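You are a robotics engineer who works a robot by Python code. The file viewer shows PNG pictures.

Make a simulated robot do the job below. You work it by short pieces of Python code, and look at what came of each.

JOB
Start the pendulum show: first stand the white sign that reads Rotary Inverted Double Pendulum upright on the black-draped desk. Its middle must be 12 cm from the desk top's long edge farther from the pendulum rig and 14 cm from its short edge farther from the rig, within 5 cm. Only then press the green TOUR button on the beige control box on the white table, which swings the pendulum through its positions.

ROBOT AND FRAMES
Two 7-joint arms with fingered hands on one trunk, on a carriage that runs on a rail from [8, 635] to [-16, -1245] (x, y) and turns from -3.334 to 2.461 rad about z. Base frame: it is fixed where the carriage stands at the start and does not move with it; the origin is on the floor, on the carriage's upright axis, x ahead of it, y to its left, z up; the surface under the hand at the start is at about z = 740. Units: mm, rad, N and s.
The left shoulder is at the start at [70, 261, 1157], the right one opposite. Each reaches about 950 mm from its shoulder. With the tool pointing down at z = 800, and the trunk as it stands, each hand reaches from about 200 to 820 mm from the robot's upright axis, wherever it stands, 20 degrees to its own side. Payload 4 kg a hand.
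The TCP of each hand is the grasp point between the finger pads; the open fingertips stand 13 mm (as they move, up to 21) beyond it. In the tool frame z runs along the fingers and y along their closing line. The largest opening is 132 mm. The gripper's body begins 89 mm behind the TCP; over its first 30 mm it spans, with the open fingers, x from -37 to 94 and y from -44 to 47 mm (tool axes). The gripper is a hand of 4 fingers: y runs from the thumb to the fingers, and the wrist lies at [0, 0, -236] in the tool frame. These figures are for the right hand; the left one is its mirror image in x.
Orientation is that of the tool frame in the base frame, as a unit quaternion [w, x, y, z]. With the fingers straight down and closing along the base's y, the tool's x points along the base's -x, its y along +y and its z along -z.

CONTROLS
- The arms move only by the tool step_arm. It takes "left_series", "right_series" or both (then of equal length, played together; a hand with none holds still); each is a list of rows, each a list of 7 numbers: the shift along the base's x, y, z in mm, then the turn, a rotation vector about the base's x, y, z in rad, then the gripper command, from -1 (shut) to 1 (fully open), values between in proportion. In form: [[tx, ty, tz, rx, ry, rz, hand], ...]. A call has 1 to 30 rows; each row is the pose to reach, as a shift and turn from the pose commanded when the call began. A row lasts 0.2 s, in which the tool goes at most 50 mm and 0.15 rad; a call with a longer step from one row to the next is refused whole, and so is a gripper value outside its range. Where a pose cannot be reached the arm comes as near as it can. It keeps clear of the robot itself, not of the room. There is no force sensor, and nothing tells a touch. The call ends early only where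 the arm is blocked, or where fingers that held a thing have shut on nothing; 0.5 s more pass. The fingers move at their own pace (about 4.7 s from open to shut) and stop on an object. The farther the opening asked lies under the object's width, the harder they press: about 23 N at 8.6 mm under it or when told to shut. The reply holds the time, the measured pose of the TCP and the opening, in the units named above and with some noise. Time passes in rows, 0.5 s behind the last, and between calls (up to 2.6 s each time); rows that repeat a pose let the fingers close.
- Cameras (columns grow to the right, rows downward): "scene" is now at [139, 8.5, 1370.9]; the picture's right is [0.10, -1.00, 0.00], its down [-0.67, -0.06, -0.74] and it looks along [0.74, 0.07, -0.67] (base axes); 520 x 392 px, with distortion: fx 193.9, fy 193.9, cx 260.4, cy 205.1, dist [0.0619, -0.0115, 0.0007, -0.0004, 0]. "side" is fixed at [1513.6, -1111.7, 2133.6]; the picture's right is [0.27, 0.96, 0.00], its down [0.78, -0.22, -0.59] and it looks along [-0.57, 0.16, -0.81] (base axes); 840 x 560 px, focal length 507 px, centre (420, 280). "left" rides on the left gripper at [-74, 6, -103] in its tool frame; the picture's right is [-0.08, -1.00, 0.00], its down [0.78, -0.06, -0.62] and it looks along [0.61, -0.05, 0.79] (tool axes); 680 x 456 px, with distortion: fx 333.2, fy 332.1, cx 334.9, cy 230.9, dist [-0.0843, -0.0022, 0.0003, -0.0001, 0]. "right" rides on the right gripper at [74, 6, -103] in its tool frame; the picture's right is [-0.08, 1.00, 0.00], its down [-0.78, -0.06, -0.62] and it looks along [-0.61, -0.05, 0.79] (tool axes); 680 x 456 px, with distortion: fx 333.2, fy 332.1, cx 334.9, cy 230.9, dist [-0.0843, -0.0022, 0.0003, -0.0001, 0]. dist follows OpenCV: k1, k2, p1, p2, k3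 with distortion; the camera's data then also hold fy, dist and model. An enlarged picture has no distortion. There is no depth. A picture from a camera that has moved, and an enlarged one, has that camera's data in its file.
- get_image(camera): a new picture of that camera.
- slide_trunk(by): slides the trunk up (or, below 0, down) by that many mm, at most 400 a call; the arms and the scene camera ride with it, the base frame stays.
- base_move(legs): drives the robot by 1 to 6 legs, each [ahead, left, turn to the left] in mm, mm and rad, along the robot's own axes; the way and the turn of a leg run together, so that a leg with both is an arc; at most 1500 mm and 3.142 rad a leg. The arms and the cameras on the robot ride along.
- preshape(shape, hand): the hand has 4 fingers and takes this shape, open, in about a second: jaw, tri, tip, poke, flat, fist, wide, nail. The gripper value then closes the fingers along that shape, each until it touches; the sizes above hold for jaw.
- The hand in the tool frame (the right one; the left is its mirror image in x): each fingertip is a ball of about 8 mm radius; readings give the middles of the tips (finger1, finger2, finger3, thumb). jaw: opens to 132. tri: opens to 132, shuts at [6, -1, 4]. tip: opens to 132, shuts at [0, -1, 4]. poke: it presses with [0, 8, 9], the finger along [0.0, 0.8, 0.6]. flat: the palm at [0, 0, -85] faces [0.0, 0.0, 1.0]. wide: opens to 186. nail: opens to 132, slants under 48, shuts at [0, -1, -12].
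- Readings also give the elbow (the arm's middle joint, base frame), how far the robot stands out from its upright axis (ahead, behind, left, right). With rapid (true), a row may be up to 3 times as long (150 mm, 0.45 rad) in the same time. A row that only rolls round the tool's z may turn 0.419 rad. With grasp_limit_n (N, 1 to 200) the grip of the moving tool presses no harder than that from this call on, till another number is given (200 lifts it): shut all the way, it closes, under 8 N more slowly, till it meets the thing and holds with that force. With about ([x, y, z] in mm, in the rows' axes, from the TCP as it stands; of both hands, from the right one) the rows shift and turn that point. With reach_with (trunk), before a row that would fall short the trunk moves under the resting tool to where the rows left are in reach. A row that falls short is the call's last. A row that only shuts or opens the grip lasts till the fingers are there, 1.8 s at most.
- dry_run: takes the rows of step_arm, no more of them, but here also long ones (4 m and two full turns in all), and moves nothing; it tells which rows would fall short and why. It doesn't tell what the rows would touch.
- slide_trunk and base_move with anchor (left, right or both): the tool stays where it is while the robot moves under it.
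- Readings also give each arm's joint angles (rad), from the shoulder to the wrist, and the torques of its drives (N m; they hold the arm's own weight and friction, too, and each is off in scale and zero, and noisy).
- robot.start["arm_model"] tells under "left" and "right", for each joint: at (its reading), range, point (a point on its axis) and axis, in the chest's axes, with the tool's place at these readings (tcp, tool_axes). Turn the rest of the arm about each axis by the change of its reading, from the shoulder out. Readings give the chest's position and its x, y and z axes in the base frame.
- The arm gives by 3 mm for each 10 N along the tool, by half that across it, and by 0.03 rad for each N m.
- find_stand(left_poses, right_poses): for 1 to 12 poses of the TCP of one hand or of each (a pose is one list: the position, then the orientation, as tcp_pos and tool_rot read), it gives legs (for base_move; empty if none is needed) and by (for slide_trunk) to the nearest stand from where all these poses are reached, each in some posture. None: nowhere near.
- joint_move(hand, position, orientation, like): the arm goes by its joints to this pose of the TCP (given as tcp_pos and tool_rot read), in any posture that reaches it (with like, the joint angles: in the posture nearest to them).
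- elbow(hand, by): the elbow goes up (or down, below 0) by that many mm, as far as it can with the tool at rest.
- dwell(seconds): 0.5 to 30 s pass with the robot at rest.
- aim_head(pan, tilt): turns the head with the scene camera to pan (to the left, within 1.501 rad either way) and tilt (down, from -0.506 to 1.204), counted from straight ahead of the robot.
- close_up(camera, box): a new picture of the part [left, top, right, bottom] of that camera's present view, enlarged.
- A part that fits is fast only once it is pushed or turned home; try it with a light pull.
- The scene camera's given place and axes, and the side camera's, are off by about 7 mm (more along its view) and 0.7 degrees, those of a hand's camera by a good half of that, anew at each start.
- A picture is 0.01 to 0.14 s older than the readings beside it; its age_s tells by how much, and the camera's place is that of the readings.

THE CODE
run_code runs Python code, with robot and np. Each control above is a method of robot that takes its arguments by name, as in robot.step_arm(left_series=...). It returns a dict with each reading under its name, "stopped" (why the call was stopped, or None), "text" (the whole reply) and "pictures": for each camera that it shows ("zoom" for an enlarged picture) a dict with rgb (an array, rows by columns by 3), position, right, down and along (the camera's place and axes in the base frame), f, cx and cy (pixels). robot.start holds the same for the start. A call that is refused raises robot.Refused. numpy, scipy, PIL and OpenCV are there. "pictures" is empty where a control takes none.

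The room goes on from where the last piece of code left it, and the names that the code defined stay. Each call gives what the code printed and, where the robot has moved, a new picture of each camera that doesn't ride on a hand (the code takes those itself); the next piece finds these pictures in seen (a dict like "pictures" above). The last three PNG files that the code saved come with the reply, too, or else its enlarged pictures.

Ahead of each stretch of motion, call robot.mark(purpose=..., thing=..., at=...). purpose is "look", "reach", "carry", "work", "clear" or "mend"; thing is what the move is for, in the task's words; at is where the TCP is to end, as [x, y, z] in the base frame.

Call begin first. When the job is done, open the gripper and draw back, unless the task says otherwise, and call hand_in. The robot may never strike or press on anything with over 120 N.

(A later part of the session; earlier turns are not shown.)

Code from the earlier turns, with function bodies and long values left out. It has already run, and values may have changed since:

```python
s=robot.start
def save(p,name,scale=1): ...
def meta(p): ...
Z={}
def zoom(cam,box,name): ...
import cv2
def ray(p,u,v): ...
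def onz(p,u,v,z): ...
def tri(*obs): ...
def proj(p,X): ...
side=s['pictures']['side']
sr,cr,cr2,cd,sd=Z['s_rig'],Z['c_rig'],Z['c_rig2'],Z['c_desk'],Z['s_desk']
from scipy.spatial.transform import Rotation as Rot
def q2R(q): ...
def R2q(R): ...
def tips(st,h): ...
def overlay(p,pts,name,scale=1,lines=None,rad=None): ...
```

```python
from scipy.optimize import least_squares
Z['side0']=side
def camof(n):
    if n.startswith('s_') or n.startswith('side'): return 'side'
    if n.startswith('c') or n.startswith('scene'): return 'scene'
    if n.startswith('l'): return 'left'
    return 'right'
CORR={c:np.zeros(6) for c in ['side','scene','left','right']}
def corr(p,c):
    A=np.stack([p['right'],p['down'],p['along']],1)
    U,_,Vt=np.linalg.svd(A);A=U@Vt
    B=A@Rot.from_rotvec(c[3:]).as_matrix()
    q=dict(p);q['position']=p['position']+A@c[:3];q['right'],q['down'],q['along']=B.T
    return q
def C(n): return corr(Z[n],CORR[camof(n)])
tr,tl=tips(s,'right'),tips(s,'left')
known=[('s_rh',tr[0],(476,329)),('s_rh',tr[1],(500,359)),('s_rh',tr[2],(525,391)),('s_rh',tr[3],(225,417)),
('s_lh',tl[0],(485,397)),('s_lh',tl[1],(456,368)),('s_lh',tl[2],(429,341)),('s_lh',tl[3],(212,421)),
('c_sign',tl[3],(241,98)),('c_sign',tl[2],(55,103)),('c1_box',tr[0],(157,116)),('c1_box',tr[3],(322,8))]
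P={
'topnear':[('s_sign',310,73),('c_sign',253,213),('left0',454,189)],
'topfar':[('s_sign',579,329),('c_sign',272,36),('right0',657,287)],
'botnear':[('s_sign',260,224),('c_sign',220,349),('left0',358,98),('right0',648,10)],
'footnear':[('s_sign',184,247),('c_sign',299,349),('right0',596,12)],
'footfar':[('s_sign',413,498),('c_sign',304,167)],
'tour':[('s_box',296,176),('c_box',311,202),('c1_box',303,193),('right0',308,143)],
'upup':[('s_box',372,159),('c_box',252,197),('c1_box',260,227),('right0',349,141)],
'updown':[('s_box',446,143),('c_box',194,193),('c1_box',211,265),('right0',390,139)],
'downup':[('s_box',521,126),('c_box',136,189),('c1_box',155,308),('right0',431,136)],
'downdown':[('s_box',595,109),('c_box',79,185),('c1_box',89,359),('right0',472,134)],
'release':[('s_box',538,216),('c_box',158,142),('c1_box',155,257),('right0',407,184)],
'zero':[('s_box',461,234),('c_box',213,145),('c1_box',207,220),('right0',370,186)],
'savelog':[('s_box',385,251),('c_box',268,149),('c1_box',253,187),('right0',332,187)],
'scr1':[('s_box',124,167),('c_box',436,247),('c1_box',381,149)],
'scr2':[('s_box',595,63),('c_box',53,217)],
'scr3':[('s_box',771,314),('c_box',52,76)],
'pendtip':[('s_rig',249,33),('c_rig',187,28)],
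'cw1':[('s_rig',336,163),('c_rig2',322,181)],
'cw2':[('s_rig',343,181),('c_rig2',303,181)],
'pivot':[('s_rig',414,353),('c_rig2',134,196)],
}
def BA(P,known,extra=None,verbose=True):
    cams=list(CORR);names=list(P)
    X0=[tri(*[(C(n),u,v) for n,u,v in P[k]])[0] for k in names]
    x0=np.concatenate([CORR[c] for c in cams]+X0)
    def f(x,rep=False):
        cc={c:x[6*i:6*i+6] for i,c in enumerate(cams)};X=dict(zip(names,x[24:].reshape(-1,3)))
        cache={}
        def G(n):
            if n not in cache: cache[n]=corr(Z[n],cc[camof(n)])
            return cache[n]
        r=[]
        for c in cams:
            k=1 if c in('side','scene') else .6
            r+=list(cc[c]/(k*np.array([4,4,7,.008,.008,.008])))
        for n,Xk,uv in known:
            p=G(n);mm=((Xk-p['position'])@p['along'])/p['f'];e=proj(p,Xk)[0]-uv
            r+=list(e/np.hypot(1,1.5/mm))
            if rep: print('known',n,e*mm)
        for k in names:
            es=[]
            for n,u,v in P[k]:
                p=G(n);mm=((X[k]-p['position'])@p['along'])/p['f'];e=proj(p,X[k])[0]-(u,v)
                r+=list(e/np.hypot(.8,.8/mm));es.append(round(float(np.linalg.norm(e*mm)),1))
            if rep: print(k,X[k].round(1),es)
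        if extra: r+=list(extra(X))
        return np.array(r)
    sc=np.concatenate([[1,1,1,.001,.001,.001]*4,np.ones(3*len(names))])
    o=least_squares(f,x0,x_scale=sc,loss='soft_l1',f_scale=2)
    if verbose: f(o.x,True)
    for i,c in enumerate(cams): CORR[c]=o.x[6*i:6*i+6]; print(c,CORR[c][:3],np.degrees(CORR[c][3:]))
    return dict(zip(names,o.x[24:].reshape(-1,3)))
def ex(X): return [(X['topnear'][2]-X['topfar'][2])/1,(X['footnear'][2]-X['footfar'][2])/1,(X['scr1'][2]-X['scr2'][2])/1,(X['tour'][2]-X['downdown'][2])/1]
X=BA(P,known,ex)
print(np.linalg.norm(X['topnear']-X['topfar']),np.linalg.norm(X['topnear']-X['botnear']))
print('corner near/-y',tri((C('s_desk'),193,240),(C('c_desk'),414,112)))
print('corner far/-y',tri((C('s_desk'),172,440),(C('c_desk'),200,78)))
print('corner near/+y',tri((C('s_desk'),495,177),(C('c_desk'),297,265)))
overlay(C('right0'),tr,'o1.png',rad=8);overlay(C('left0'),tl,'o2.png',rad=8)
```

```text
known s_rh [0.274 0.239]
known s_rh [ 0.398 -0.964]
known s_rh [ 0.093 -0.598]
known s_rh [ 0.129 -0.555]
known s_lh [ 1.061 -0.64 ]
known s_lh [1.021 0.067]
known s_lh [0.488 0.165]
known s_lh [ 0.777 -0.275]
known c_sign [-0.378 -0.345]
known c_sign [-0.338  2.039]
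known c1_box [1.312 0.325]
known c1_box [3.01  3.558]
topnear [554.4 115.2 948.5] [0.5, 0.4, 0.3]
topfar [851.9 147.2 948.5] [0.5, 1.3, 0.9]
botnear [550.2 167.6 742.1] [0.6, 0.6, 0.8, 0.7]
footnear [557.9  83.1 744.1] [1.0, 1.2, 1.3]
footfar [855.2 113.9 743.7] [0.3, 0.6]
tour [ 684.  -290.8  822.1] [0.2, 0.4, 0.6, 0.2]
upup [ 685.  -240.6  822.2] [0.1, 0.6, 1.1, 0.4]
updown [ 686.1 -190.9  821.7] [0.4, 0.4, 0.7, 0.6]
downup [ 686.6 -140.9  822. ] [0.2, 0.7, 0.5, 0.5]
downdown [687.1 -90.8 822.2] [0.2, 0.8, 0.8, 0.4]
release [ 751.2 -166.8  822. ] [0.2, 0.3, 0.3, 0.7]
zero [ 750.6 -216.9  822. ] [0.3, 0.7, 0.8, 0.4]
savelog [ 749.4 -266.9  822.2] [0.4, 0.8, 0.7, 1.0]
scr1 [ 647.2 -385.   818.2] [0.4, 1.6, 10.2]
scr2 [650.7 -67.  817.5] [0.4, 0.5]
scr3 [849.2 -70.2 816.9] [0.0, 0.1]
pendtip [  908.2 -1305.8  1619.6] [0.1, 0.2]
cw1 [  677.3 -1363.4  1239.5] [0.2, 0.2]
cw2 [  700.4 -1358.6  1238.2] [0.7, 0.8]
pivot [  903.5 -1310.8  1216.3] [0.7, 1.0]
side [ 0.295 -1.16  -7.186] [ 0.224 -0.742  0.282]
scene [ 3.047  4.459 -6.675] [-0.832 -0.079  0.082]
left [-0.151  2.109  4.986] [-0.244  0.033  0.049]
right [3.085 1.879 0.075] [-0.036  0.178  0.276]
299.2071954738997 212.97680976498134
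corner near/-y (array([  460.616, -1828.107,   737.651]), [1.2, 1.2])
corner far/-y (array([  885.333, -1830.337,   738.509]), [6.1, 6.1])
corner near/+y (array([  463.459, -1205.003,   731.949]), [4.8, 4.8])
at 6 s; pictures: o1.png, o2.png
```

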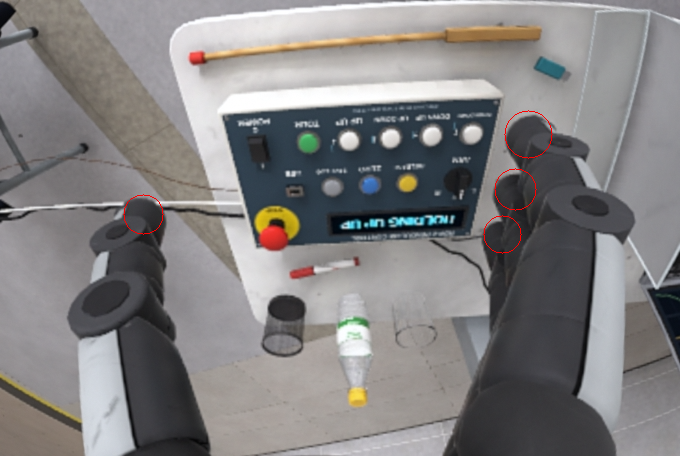

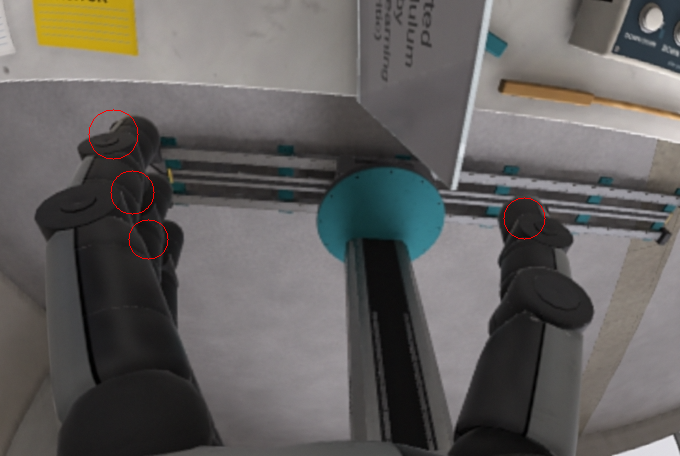

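```python
P['scr1']=P['scr1'][:2]
AM=s['arm_model']
def fk(h,q):
    m=AM[h];R=np.eye(3);t=np.zeros(3);pts=[]
    for i in range(7):
        p=np.array(m['point'][i]);a=np.array(m['axis'][i]);pts.append(R@p+t)
        Ri=Rot.from_rotvec(a/np.linalg.norm(a)*(q[i]-m['at'][i])).as_matrix()
        t=t+R@(p-Ri@p);R=R@Ri
    return R@np.array(m['tcp'])+t,R@np.array(m['tool_axes']).T,np.array(pts)
def ik(h,pos,R,chest,head=0,q0=None):
    m=AM[h];rg=np.array(m['range']);q0=np.clip(m['at'] if q0 is None else q0,rg[:,0]+.01,rg[:,1]-.01)
    H=Rot.from_rotvec([0,0,head]).as_matrix();p=H.T@(np.array(pos)-chest);Rr=H.T@R
    def f(q):
        a,b,_=fk(h,q);return np.concatenate([a-p,300*Rot.from_matrix(b@Rr.T).as_rotvec(),2*(q-q0)])
    o=least_squares(f,q0,bounds=(rg[:,0],rg[:,1]))
    return o.x,round(float(np.linalg.norm(o.fun[:6])),1),H@fk(h,o.x)[2][3]+chest
Rdown=q2R([0,0,1,0])
Rz=lambda a:Rot.from_rotvec([0,0,a]).as_matrix()
Rx=lambda a:Rot.from_rotvec([a,0,0]).as_matrix()
Ry=lambda a:Rot.from_rotvec([0,a,0]).as_matrix()
yaw0=0.106;lean=np.radians(14.3)
Rg=Rz(yaw0)@Rx(lean)@Rdown
top=(X['topnear']+X['topfar'])/2
pg=top+40*Rg[:,2]+1*Rg[:,1]
print(Rg,pg)
Rp=Rz(np.pi/2)@Rx(lean)@Rdown
for dz in (0,100,180):
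    print('trunk',dz)
    q=None
    for nm,p,R,ch in [('pre',pg-80*Rg[:,2],Rg,(2,270)),('grasp',pg,Rg,(2,270)),('carry',[420,40,985],Rp,(2,270)),('over',[590,-1680,960],Rp,(-16,-1225)),('place',[590,-1680,910],Rp,(-16,-1225)),('up',[610,-1680,1000],Rp,(-16,-1225)),('back',[430,-1560,1020],Rz(1.2)@Rdown,(-16,-1225))]:
        o=ik('right',p,R,np.array([*ch,1157.6+dz]),q0=q);q=o[0];print(nm,o)
print(robot.find_stand(right_poses=[list(map(float,pg))+R2q(Rg)])['text'])
```

```text
[[-0.994 -0.103 -0.026]
 [-0.106  0.964  0.246]
 [ 0.     0.247 -0.969]] [702.006 141.957 910.   ]
trunk 0
pre (array([ 1.494,  0.367, -1.189,  0.834, -1.628,  1.698,  1.927]), 0.0, array([ 430.05 ,  -97.578, 1141.711]))
grasp (array([ 1.384,  0.348, -1.214,  0.852, -1.662,  1.582,  1.934]), 0.0, array([ 428.029,  -90.476, 1101.405]))
carry (array([ 1.353,  0.824, -1.162,  1.888, -1.406,  1.972,  1.103]), 0.0, array([ 342.504, -244.869, 1110.496]))
over (array([ 1.501,  0.84 , -1.313,  0.948, -1.706,  1.958,  0.097]), 0.0, array([  325.103, -1743.338,  1146.56 ]))
place (array([ 1.421,  0.843, -1.321,  0.951, -1.708,  1.873,  0.096]), 0.0, array([  322.791, -1743.91 ,  1124.811]))
up (array([ 1.597,  0.764, -1.346,  0.801, -1.722,  2.007,  0.026]), 0.0, array([  343.87 , -1721.805,  1172.036]))
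back (array([ 1.557,  1.145, -1.268,  1.941, -1.469,  1.843,  1.18 ]), 0.0, array([  235.414, -1812.953,  1164.361]))
trunk 100
pre (array([ 1.352,  0.376, -1.216,  0.844, -1.667,  1.556,  1.891]), 0.0, array([ 423.126, -100.68 , 1190.571]))
grasp (array([ 1.254,  0.321, -1.239,  0.778, -1.702,  1.438,  1.859]), 0.0, array([ 420.015,  -80.606, 1154.334]))
carry (array([ 1.245,  0.86 , -1.306,  1.891, -1.553,  1.783,  1.027]), 0.0, array([ 326.814, -253.551, 1180.274]))
over (array([ 1.36 ,  0.834, -1.364,  0.929, -1.693,  1.775,  0.086]), 0.0, array([  322.426, -1741.346,  1206.737]))
place (array([ 1.287,  0.809, -1.372,  0.882, -1.7  ,  1.69 ,  0.063]), 0.0, array([  324.043, -1734.384,  1185.339]))
up (array([ 1.44 ,  0.778, -1.366,  0.824, -1.707,  1.84 ,  0.037]), 0.0, array([  339.426, -1725.589,  1226.502]))
back (array([ 1.351,  1.175, -1.305,  1.983, -1.623,  1.661,  1.165]), 0.0, array([  223.095, -1818.26 ,  1228.159]))
trunk 180
pre (array([ 1.25 ,  0.35 , -1.235,  0.774, -1.696,  1.44 ,  1.826]), 0.0, array([ 417.025,  -90.876, 1233.712]))
grasp (array([ 1.163,  0.257, -1.25 ,  0.622, -1.72 ,  1.319,  1.751]), 0.0, array([ 413.675,  -56.857, 1200.763]))
carry (array([ 1.161,  0.853, -1.411,  1.835, -1.662,  1.635,  0.971]), 0.0, array([ 320.245, -251.282, 1235.278]))
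over (array([ 1.256,  0.788, -1.403,  0.84 , -1.686,  1.63 ,  0.045]), 0.1, array([  326.348, -1728.39 ,  1254.459]))
place (array([ 1.188,  0.737, -1.408,  0.743, -1.691,  1.548, -0.001]), 0.0, array([  331.184, -1713.502,  1231.546]))
up (array([ 1.332,  0.747, -1.402,  0.763, -1.693,  1.698,  0.009]), 0.0, array([  341.251, -1716.559,  1273.056]))
back (array([ 1.206,  1.165, -1.356,  1.957, -1.748,  1.512,  1.153]), 0.0, array([  220.117, -1816.297,  1281.342]))
legs: [[0.8, 62.7, 0.0], [0.0, 0.0, 0.524]]
by: 0.0
at 6 s; pictures: scene, side
```

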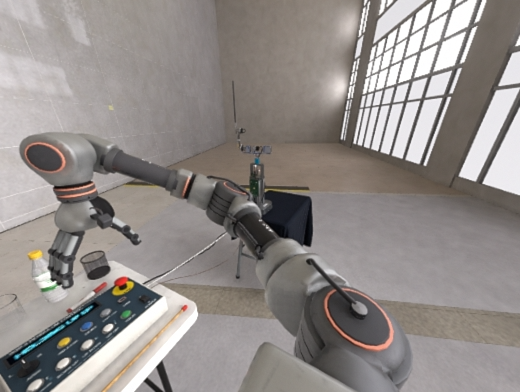

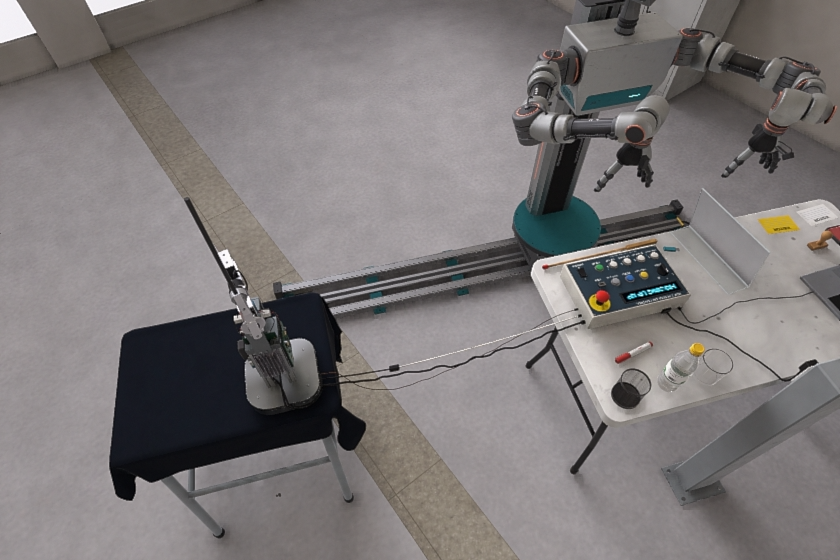

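```python
def show(r,keys=('right',)):
    global ST; ST=r
    print('t',r['time_s'],'stopped',r['stopped'],'base',r['robot x, y, heading'],'chest',r['chest position'])
    for h in keys:
        print(h,r[h+'_tcp_pos'],r[h+'_tool_rot'],'open',r[h+'_opening'],r[h+'_shape'],'\n q',r[h+'_joint angles'],'\n tau',r[h+'_joint torques'],'\n elbow',r[h+'_elbow'],'tips',np.array(r[h+'_fingertips']).tolist())
L=lambda v:[float(x) for x in v]
robot.mark(purpose='reach',thing='white sign',at=L(pg))
robot.aim_head(pan=-0.3,tilt=0.65)
r=robot.base_move(legs=[[3.5,260,0]])
show(r,('left','right'))
for c in ['right','left']:
    p=robot.get_image(camera=c)['pictures'][c]; Z[c+'1']=p; save(p,c+'1.png')
```

```text
t 10.7 stopped None base [5.6, 260.2, -0.002] chest [3.9, 258.8, 1157.6]
left [598.5, 460.4, 1042.5] [0.0, 0.001, 1.0, 0.0] open 131.8 jaw 
 q [1.639, 0.607, -1.33, 1.379, -1.569, 1.855, -0.792] 
 tau [21.52, -0.87, 9.62, 0.47, 0.81, -0.08, -0.12] 
 elbow [398.3, 706.1, 1186.9] tips [[-23.0, 73.9, 5.2], [0.1, 73.9, 5.5], [22.5, 73.5, 5.4], [-0.6, -76.4, 4.0]]
right [596.6, 2.5, 1100.2] [0.0, 0.001, 1.0, 0.0] open 132.0 jaw 
 q [1.662, 0.665, -1.192, 1.325, -1.607, 2.011, 2.238] 
 tau [19.45, -0.74, 8.44, 0.7, 0.95, 0.09, -0.13] 
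 elbow [380.5, -208.4, 1197.6] tips [[22.6, 73.6, 5.0], [0.4, 73.9, 4.0], [-22.8, 74.3, 5.2], [0.8, -75.6, 4.5]]
at 12 s; pictures: scene, side, right1.png, left1.png
```

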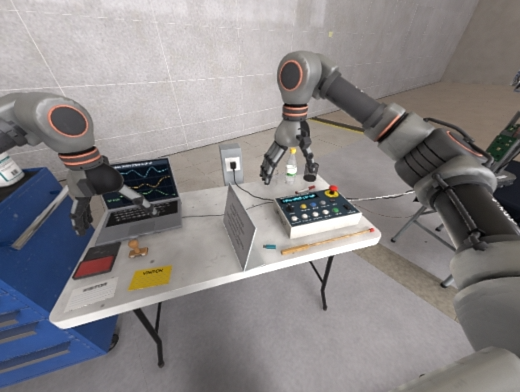

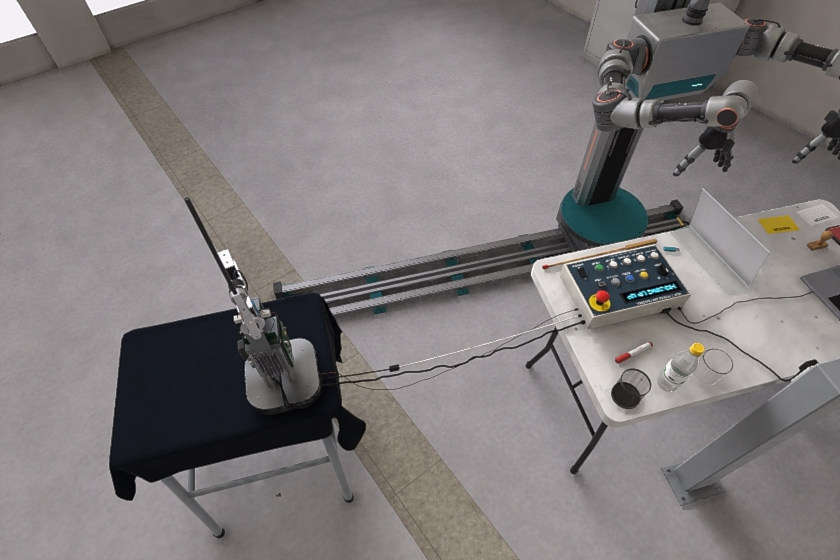

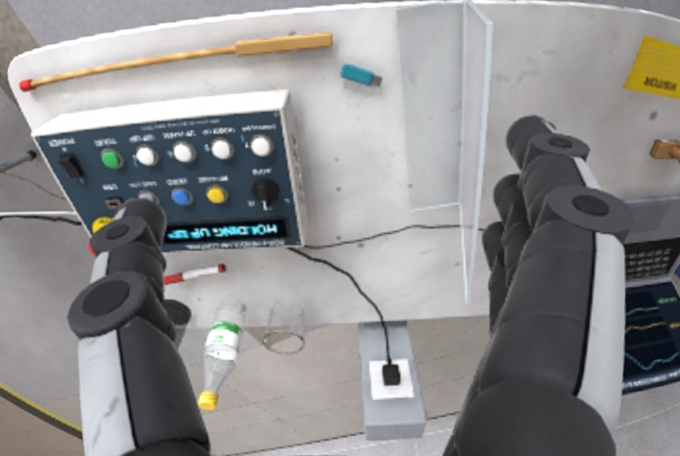

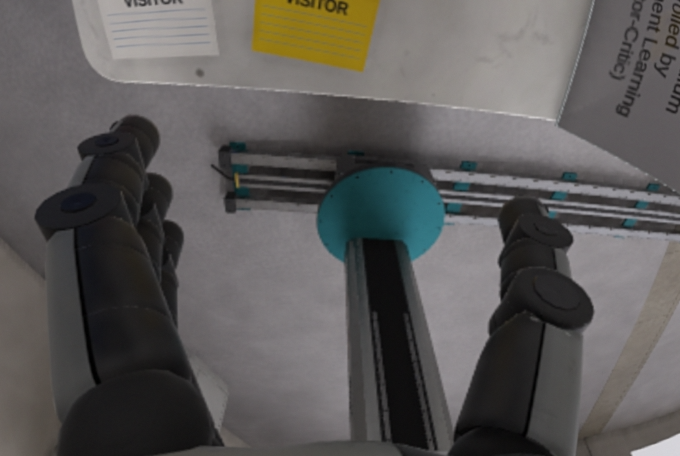

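```python
zoom('scene',[190,175,300,280],'c2_sign')
X['botfar']=X['botnear']+X['topfar']-X['topnear']
SG=np.array([X[k] for k in ['topnear','topfar','botfar','botnear','footnear','footfar']])
overlay(C('c2_sign'),SG,'o1.png',2)
overlay(C('right1'),np.vstack([SG,X['tour'],X['downdown']]),'o2.png',1.5)
from scipy.interpolate import CubicSpline
from scipy.spatial.transform import Slerp
def bez(ctrl,t):
    c=np.array(ctrl,float)
    while len(c)>1: c=c[:-1]*(1-t)+c[1:]*t
    return c[0]
sm=lambda t:float(np.clip(t,0,1)**2*(3-2*np.clip(t,0,1)))
def pose(h): return np.array(ST[h+'_tcp_pos'],float),q2R(ST[h+'_tool_rot'])
def path(h,ctrl,R1,n,g0,g1=None,rot=(0,1),start=None):
    p0,R0=start or pose(h); g1=g0 if g1 is None else g1
    rv=np.zeros(3) if R1 is None else Rot.from_matrix(R1@R0.T).as_rotvec();rows=[]
    for i in range(1,n+1):
        t=i/n
        rows.append(L(bez([p0]+list(ctrl),sm(t))-p0)+L(rv*sm((t-rot[0])/(rot[1]-rot[0])))+[float(g0+(g1-g0)*t)])
    a=np.diff(np.vstack([np.zeros(7),rows]),axis=0)
    print('max step',np.linalg.norm(a[:,:3],axis=1).max().round(1),np.linalg.norm(a[:,3:6],axis=1).max().round(3))
    return rows
gv=lambda mm:mm/66-1
pre=pg-75*Rg[:,2]
rows=path('right',[pre-75*Rg[:,2],pre],Rg,13,1,gv(56))
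print(robot.dry_run(right_series=rows)['text'])
```

```text
c2_sign (392, 520, 3) {'position': array([ 143. ,  231.3, 1379. ]), 'right': array([-0.297, -0.955,  0.   ]), 'down': array([-0.577,  0.179, -0.797]), 'along': array([ 0.761, -0.237, -0.604]), 'f': 728.8, 'cx': 316.9, 'cy': 112.9, 'age_s': 0.033}
max step 25.7 0.031
every row is in reach
right fingertips at the last pose, as now bent (base frame): [[674.0, 193.0, 996.0], [697.0, 195.0, 996.0], [720.0, 198.0, 996.0], [712.0, 51.0, 960.0]]
at 12 s; pictures: scene, side, c2_sign.png, o1.png, o2.png
```

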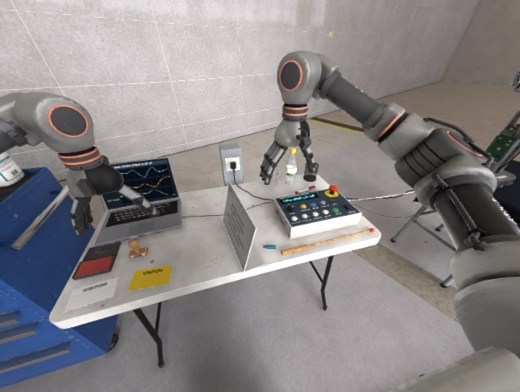

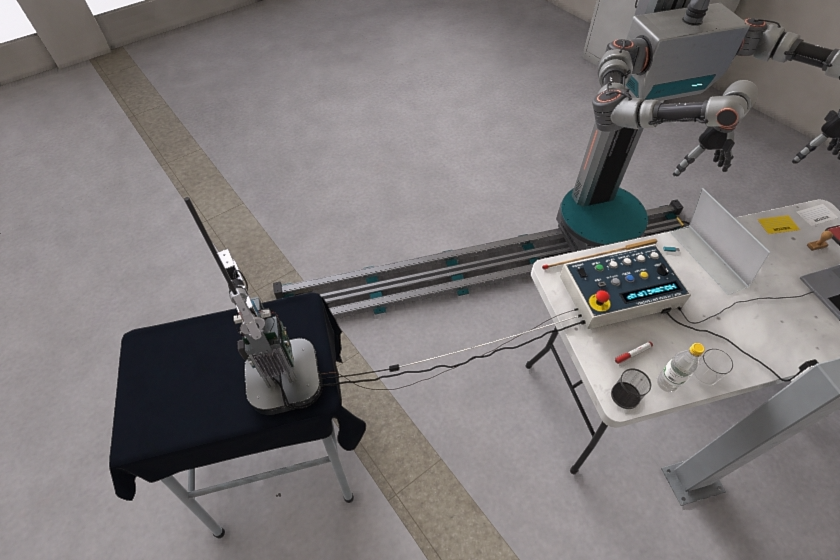

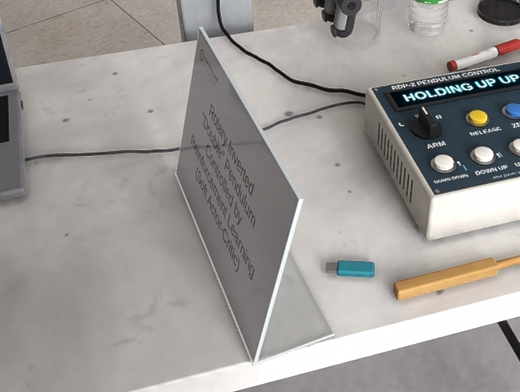

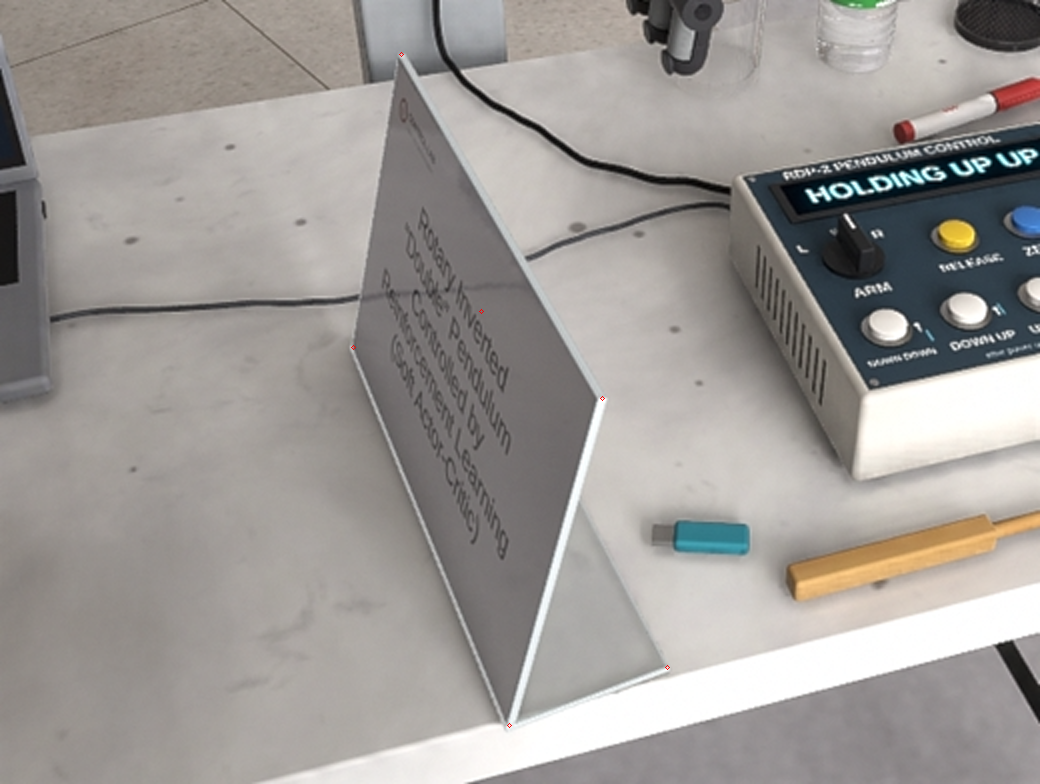

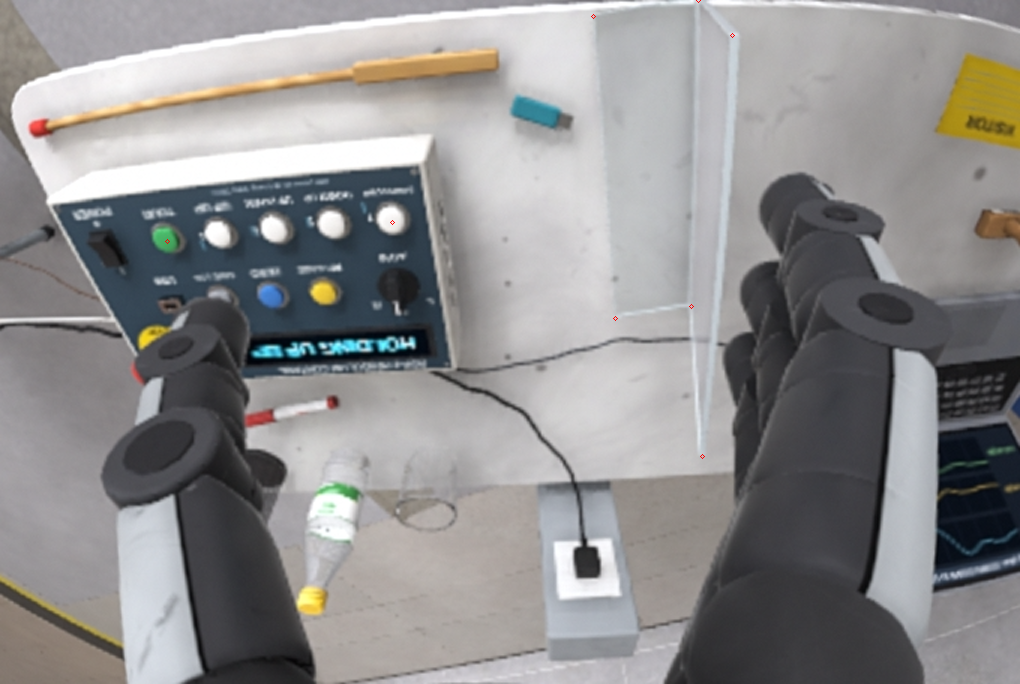

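```python
def curve(h,segs,R1,n,g0,g1=None,rot=(0,1),start=None,gr=(0,1)):
    p0,R0=start or pose(h); g1=g0 if g1 is None else g1
    pts=[p0]
    for c in segs:
        a=pts[-1]; pts+= [bez([a]+list(c),t) for t in np.linspace(0,1,60)[1:]]
    pts=np.array(pts);sl=np.r_[0,np.cumsum(np.linalg.norm(np.diff(pts,axis=0),axis=1))];sl/=sl[-1]
    rv=np.zeros(3) if R1 is None else Rot.from_matrix(R1@R0.T).as_rotvec();rows=[]
    for i in range(1,n+1):
        t=i/n;p=np.array([np.interp(sm(t),sl,pts[:,k]) for k in range(3)])
        rows.append(L(p-p0)+L(rv*sm((t-rot[0])/(rot[1]-rot[0])))+[float(g0+(g1-g0)*np.clip((t-gr[0])/(gr[1]-gr[0]),0,1))])
    a=np.diff(np.vstack([np.zeros(7),rows]),axis=0)
    print('max step',np.linalg.norm(a[:,:3],axis=1).max().round(1),np.linalg.norm(a[:,3:6],axis=1).max().round(3))
    return rows
rows=curve('right',[[pre-70*Rg[:,2],pre],[pg]],Rg,17,1,gv(36),rot=(0,.65))
robot.mark(purpose='reach',thing='white sign',at=L(pg))
r=robot.step_arm(right_series=rows);show(r)
p=robot.get_image(camera='right')['pictures']['right']; Z['right2']=p
overlay(C('right2'),np.vstack([SG,top,tips(r,'right')]),'o2.png',1.5)
zoom('scene',[190,140,290,280],'c3_sign')
print('tips off panel',(tips(r,'right')-top)@Rg[:,1], Rot.from_matrix(pose('right')[1]@Rg.T).as_rotvec())
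```

```text
max step 25.0 0.037
t 15.5 stopped None base [5.7, 260.3, -0.002] chest [3.7, 259.3, 1157.8]
right [703.9, 140.1, 910.4] [-0.005, -0.054, 0.991, 0.123] open 40.0 jaw 
 q [1.457, 0.347, -1.408, 0.848, -1.503, 1.499, 1.944] 
 tau [23.94, 1.03, 8.11, 1.63, 1.26, 0.01, -0.13] 
 elbow [433.7, -100.3, 1123.1] tips [[22.8, 28.6, 4.5], [-0.1, 28.4, 5.0], [-23.8, 27.7, 4.8], [-0.2, -28.1, 2.7]]
c3_sign (392, 520, 3) {'position': array([ 142.9,  231.3, 1379.3]), 'right': array([-0.297, -0.955,  0.   ]), 'down': array([-0.577,  0.179, -0.797]), 'along': array([ 0.761, -0.237, -0.604]), 'f': 547.2, 'cx': 316.6, 'cy': 182.3, 'age_s': 0.03}
tips off panel [ 27.629  27.501  26.878 -28.992] [-0.002 -0.004  0.002]
at 17 s; pictures: scene, side, o2.png, c3_sign.png
```

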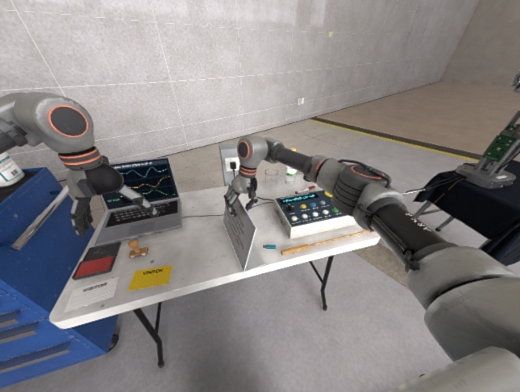

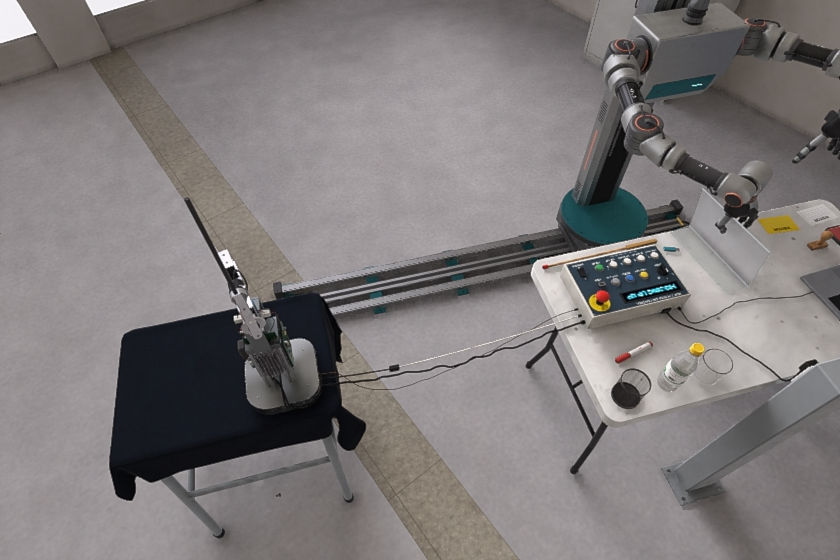

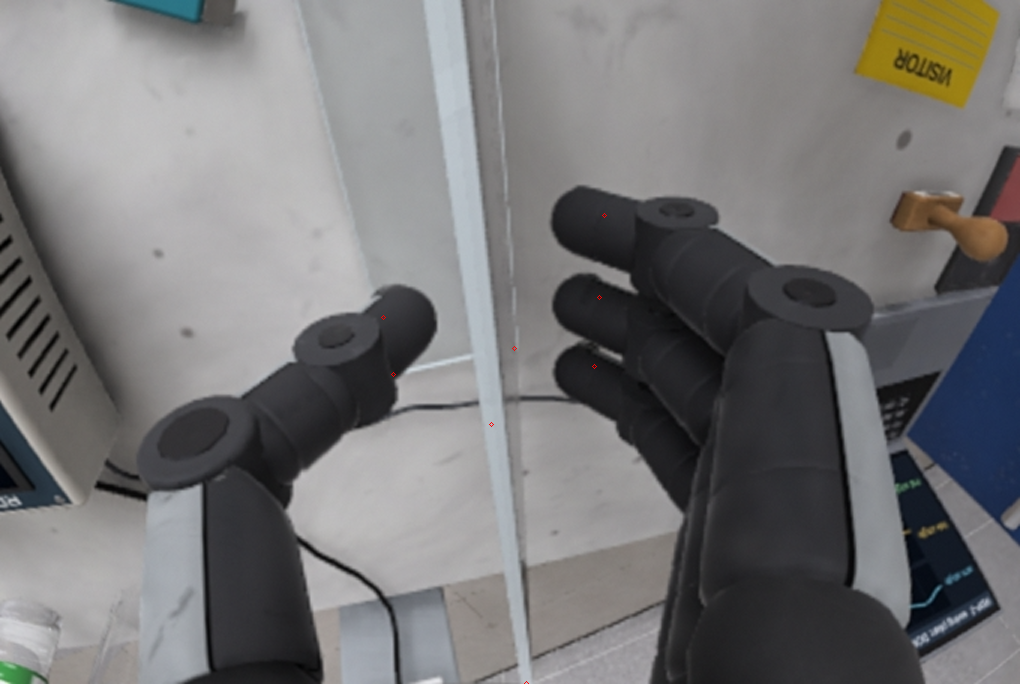

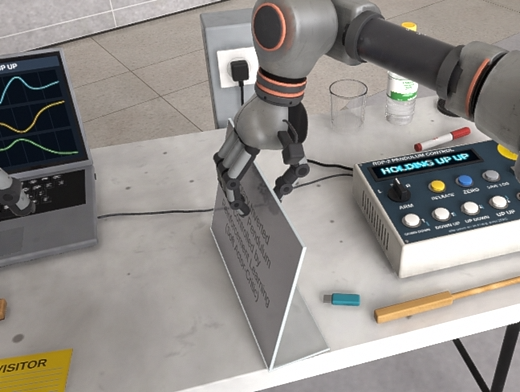

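```python
tau_free=np.array(ST['right_joint torques'])
r=robot.step_arm(right_series=[[0,0,0,0,0,0,-1]]);show(r)
p=robot.get_image(camera='right')['pictures']['right']; Z['right3']=p
overlay(C('right3'),np.vstack([SG,top,tips(r,'right')]),'o2.png',1.5)
zoom('scene',[190,140,290,280],'c4_sign')
overlay(C('c4_sign'),SG,'o1.png',2)
```

```text
t 19.3 stopped None base [5.7, 260.3, -0.002] chest [3.8, 259.3, 1157.8]
right [703.8, 140.5, 910.2] [-0.005, -0.054, 0.991, 0.125] open 1.3 jaw 
 q [1.457, 0.347, -1.408, 0.848, -1.501, 1.497, 1.944] 
 tau [23.59, 0.55, 9.02, 1.42, 1.29, -0.06, -0.2] 
 elbow [433.7, -100.3, 1123.1] tips [[23.8, 9.0, 4.6], [-0.4, 8.2, 5.4], [-22.8, 7.9, 4.5], [0.3, -8.5, 3.2]]
c4_sign (392, 520, 3) {'position': array([ 143.1,  231.3, 1379.2]), 'right': array([-0.297, -0.955,  0.   ]), 'down': array([-0.577,  0.179, -0.797]), 'along': array([ 0.761, -0.237, -0.604]), 'f': 547.2, 'cx': 316.6, 'cy': 182.3, 'age_s': 0.04}
at 19 s; pictures: scene, side, o2.png, c4_sign.png, o1.png
```

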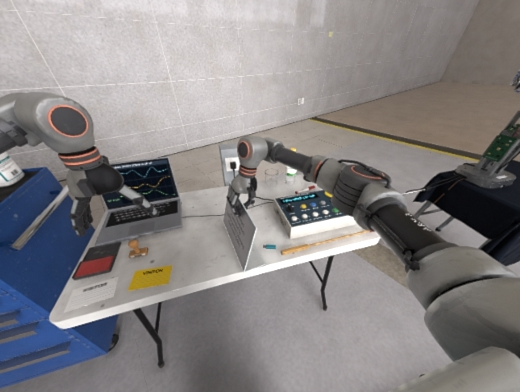

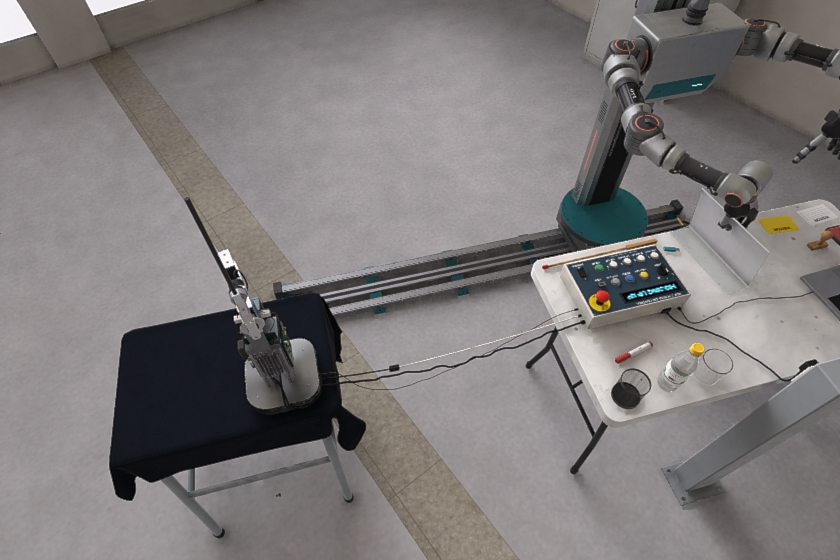

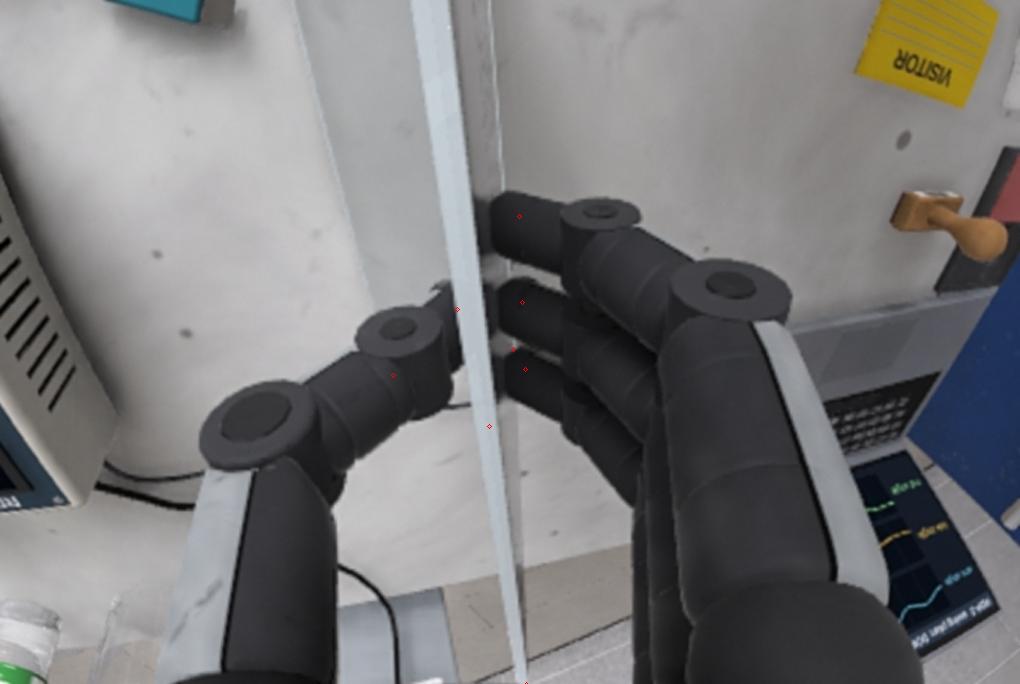

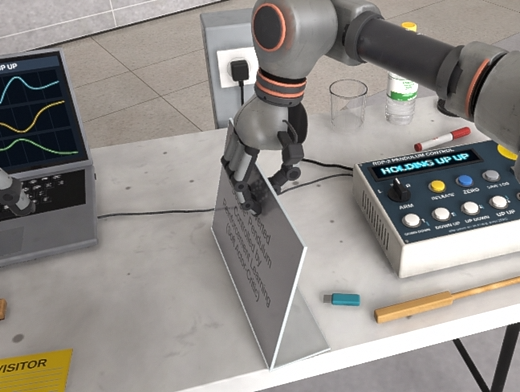

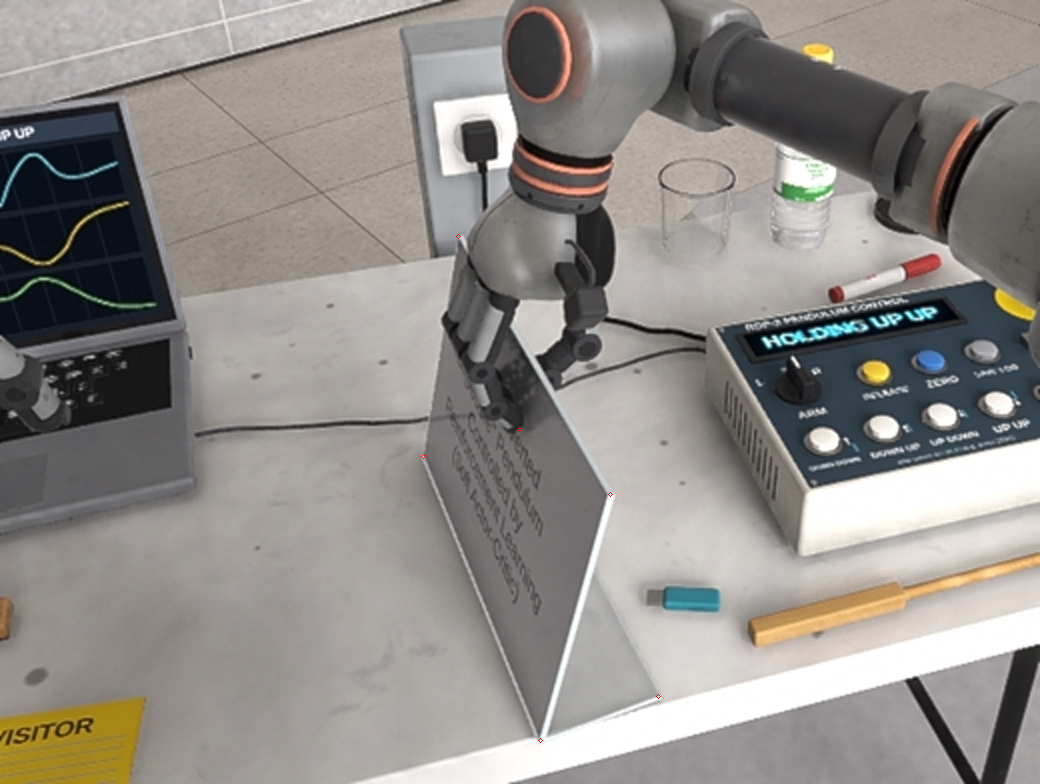

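```python
pG,RG=pose('right')
SGt=(SG-pG)@RG
carry=np.array([420,-20,975.])
robot.mark(purpose='carry',thing='white sign',at=L(carry))
rows=curve('right',[[pG+[-3,0,45]]],None,6,-1)
r=robot.step_arm(right_series=rows);show(r)
def held(): p,R=pose('right'); return p+SGt@R.T
p=robot.get_image(camera='right')['pictures']['right']; Z['right4']=p
zoom('scene',[190,125,290,270],'c5_sign')
overlay(C('right4'),held(),'o2.png',1.5)
overlay(C('c5_sign'),held(),'o1.png',2)
```

```text
max step 10.9 0.0
t 20.9 stopped None base [5.7, 260.3, -0.002] chest [4.1, 259.2, 1157.8]
right [699.1, 140.9, 954.1] [-0.005, -0.054, 0.991, 0.125] open 1.3 jaw 
 q [1.518, 0.356, -1.395, 0.871, -1.484, 1.559, 1.974] 
 tau [25.52, 0.12, 9.4, 1.01, 1.56, -0.05, -0.16] 
 elbow [433.0, -105.7, 1144.0] tips [[23.8, 9.0, 4.6], [-0.4, 8.2, 5.4], [-22.8, 7.9, 4.5], [-0.2, -8.2, 2.1]]
c5_sign (392, 520, 3) {'position': array([ 143.4,  231.3, 1379.2]), 'right': array([-0.297, -0.955,  0.   ]), 'down': array([-0.577,  0.179, -0.797]), 'along': array([ 0.761, -0.237, -0.604]), 'f': 528.3, 'cx': 314.8, 'cy': 216.1, 'age_s': 0.026}
at 21 s; pictures: scene, side, c5_sign.png, o2.png, o1.png
```

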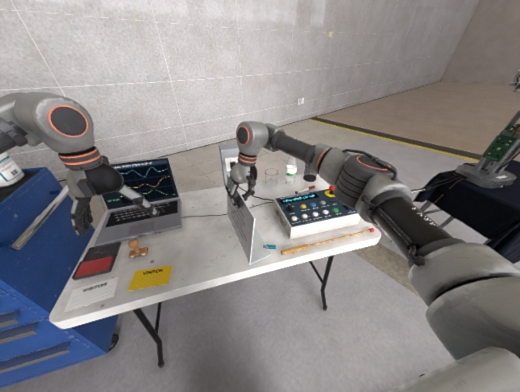

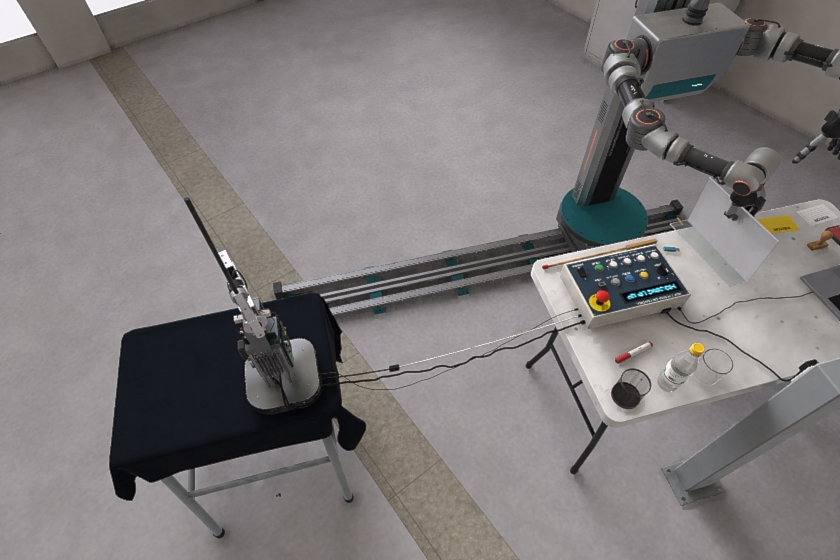

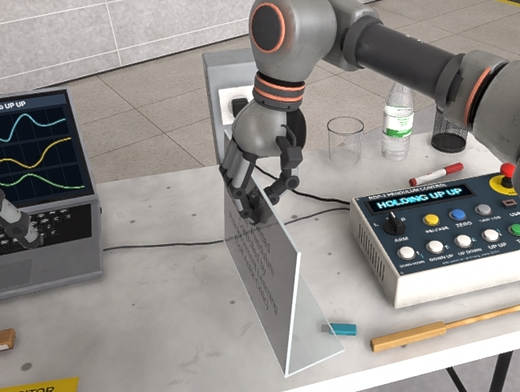

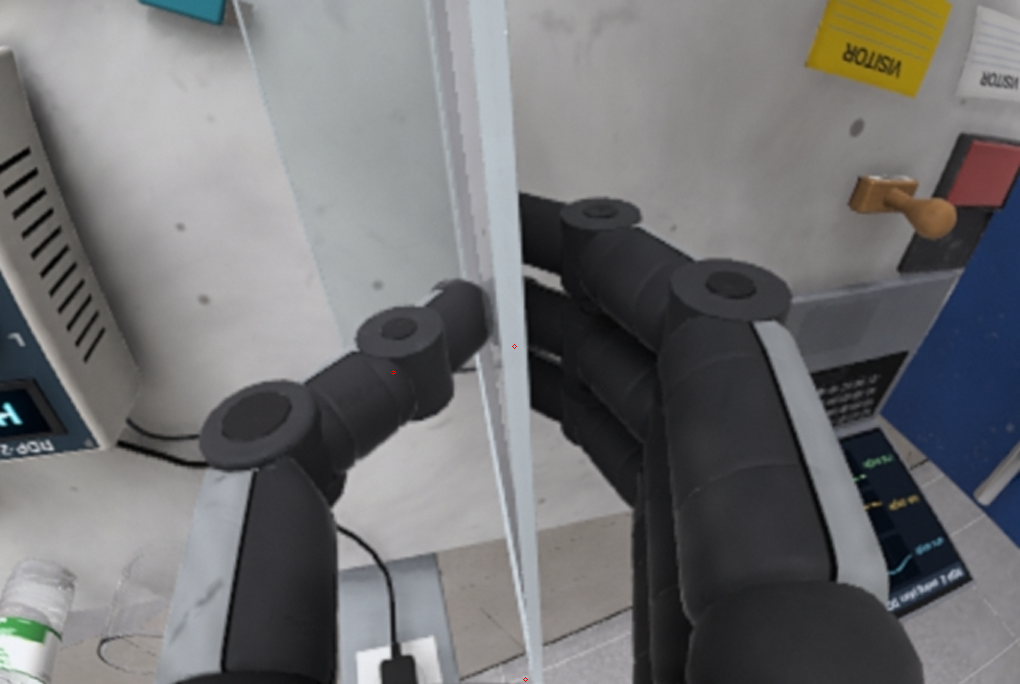

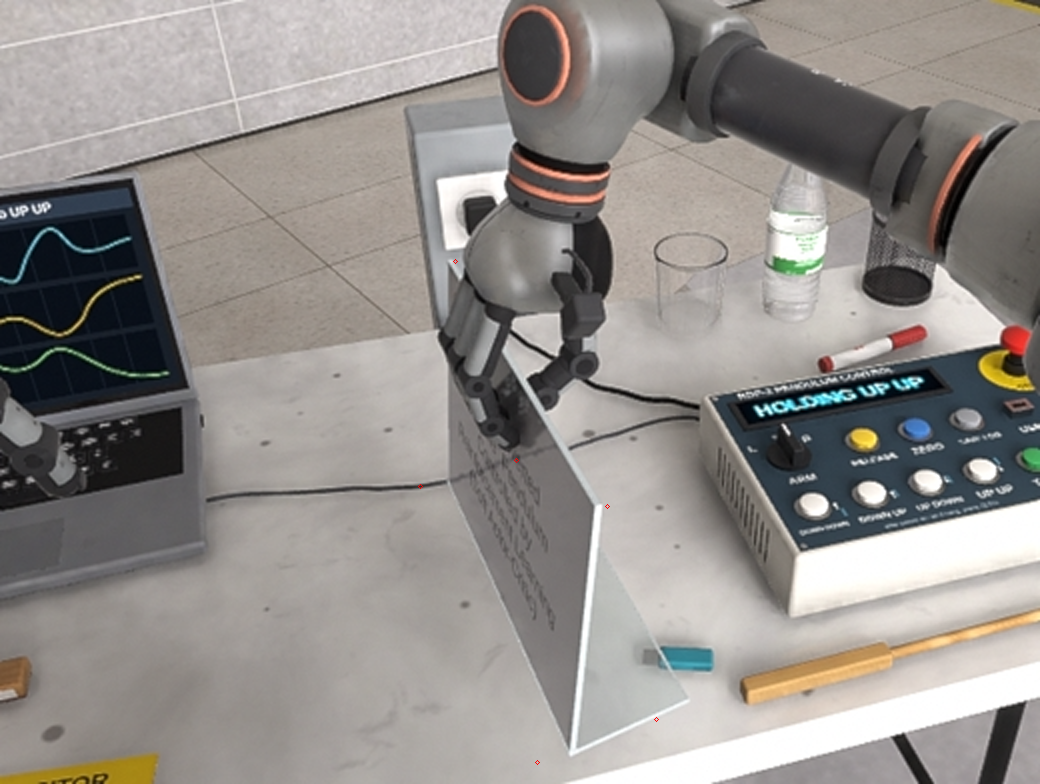

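```python
zoom('side',[650,165,800,295],'s_sign5')
carry=np.array([410,0,975.])
rows=curve('right',[[[500,141,975],carry]],Rp,22,-1)
d=robot.dry_run(right_series=rows)['text'];print(d)
if 'every row is in reach' in d:
    robot.mark(purpose='carry',thing='white sign',at=L(carry))
    r=robot.step_arm(right_series=rows);show(r)
    p=robot.get_image(camera='right')['pictures']['right']; Z['right5']=p
    overlay(C('right5'),held(),'o2.png',1.5)
    zoom('scene',[220,170,460,392],'c6_sign')
    overlay(C('c6_sign'),held(),'o1.png',2)
```

```text
s_sign5 (560, 840, 3) {'position': array([ 1513.6, -1111.7,  2133.6]), 'right': array([0.269, 0.963, 0.   ]), 'down': array([ 0.777, -0.217, -0.592]), 'along': array([-0.57 ,  0.159, -0.806]), 'f': 2182.1, 'cx': -893.8, 'cy': 495.4, 'age_s': 0.068}
max step 23.0 0.099
every row is in reach
right fingertips at the last pose, as now bent (base frame): [[401.0, -23.0, 973.0], [402.0, 0.0, 973.0], [402.0, 23.0, 973.0], [418.0, 0.0, 972.0]]
t 25.9 stopped None base [5.7, 260.3, -0.002] chest [4.7, 259.2, 1156.1]
right [412.3, 1.0, 977.5] [-0.089, -0.7, 0.704, 0.086] open 1.3 jaw 
 q [1.532, 0.951, -1.417, 1.934, -1.337, 1.831, 1.028] 
 tau [14.99, 0.59, 10.02, -0.3, 1.39, 0.3, -0.14] 
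 elbow [314.4, -286.9, 1151.3] tips [[23.8, 9.0, 4.6], [-0.4, 8.2, 5.4], [-22.8, 7.9, 4.5], [-0.2, -8.2, 2.1]]
c6_sign (392, 520, 3) {'position': array([ 143.2,  231.1, 1377.4]), 'right': array([-0.297, -0.955, -0.   ]), 'down': array([-0.577,  0.179, -0.797]), 'along': array([ 0.761, -0.237, -0.604]), 'f': 355.9, 'cx': 122.1, 'cy': 64.1, 'age_s': 0.026}
at 26 s; pictures: scene, side, o2.png, c6_sign.png, o1.png
```

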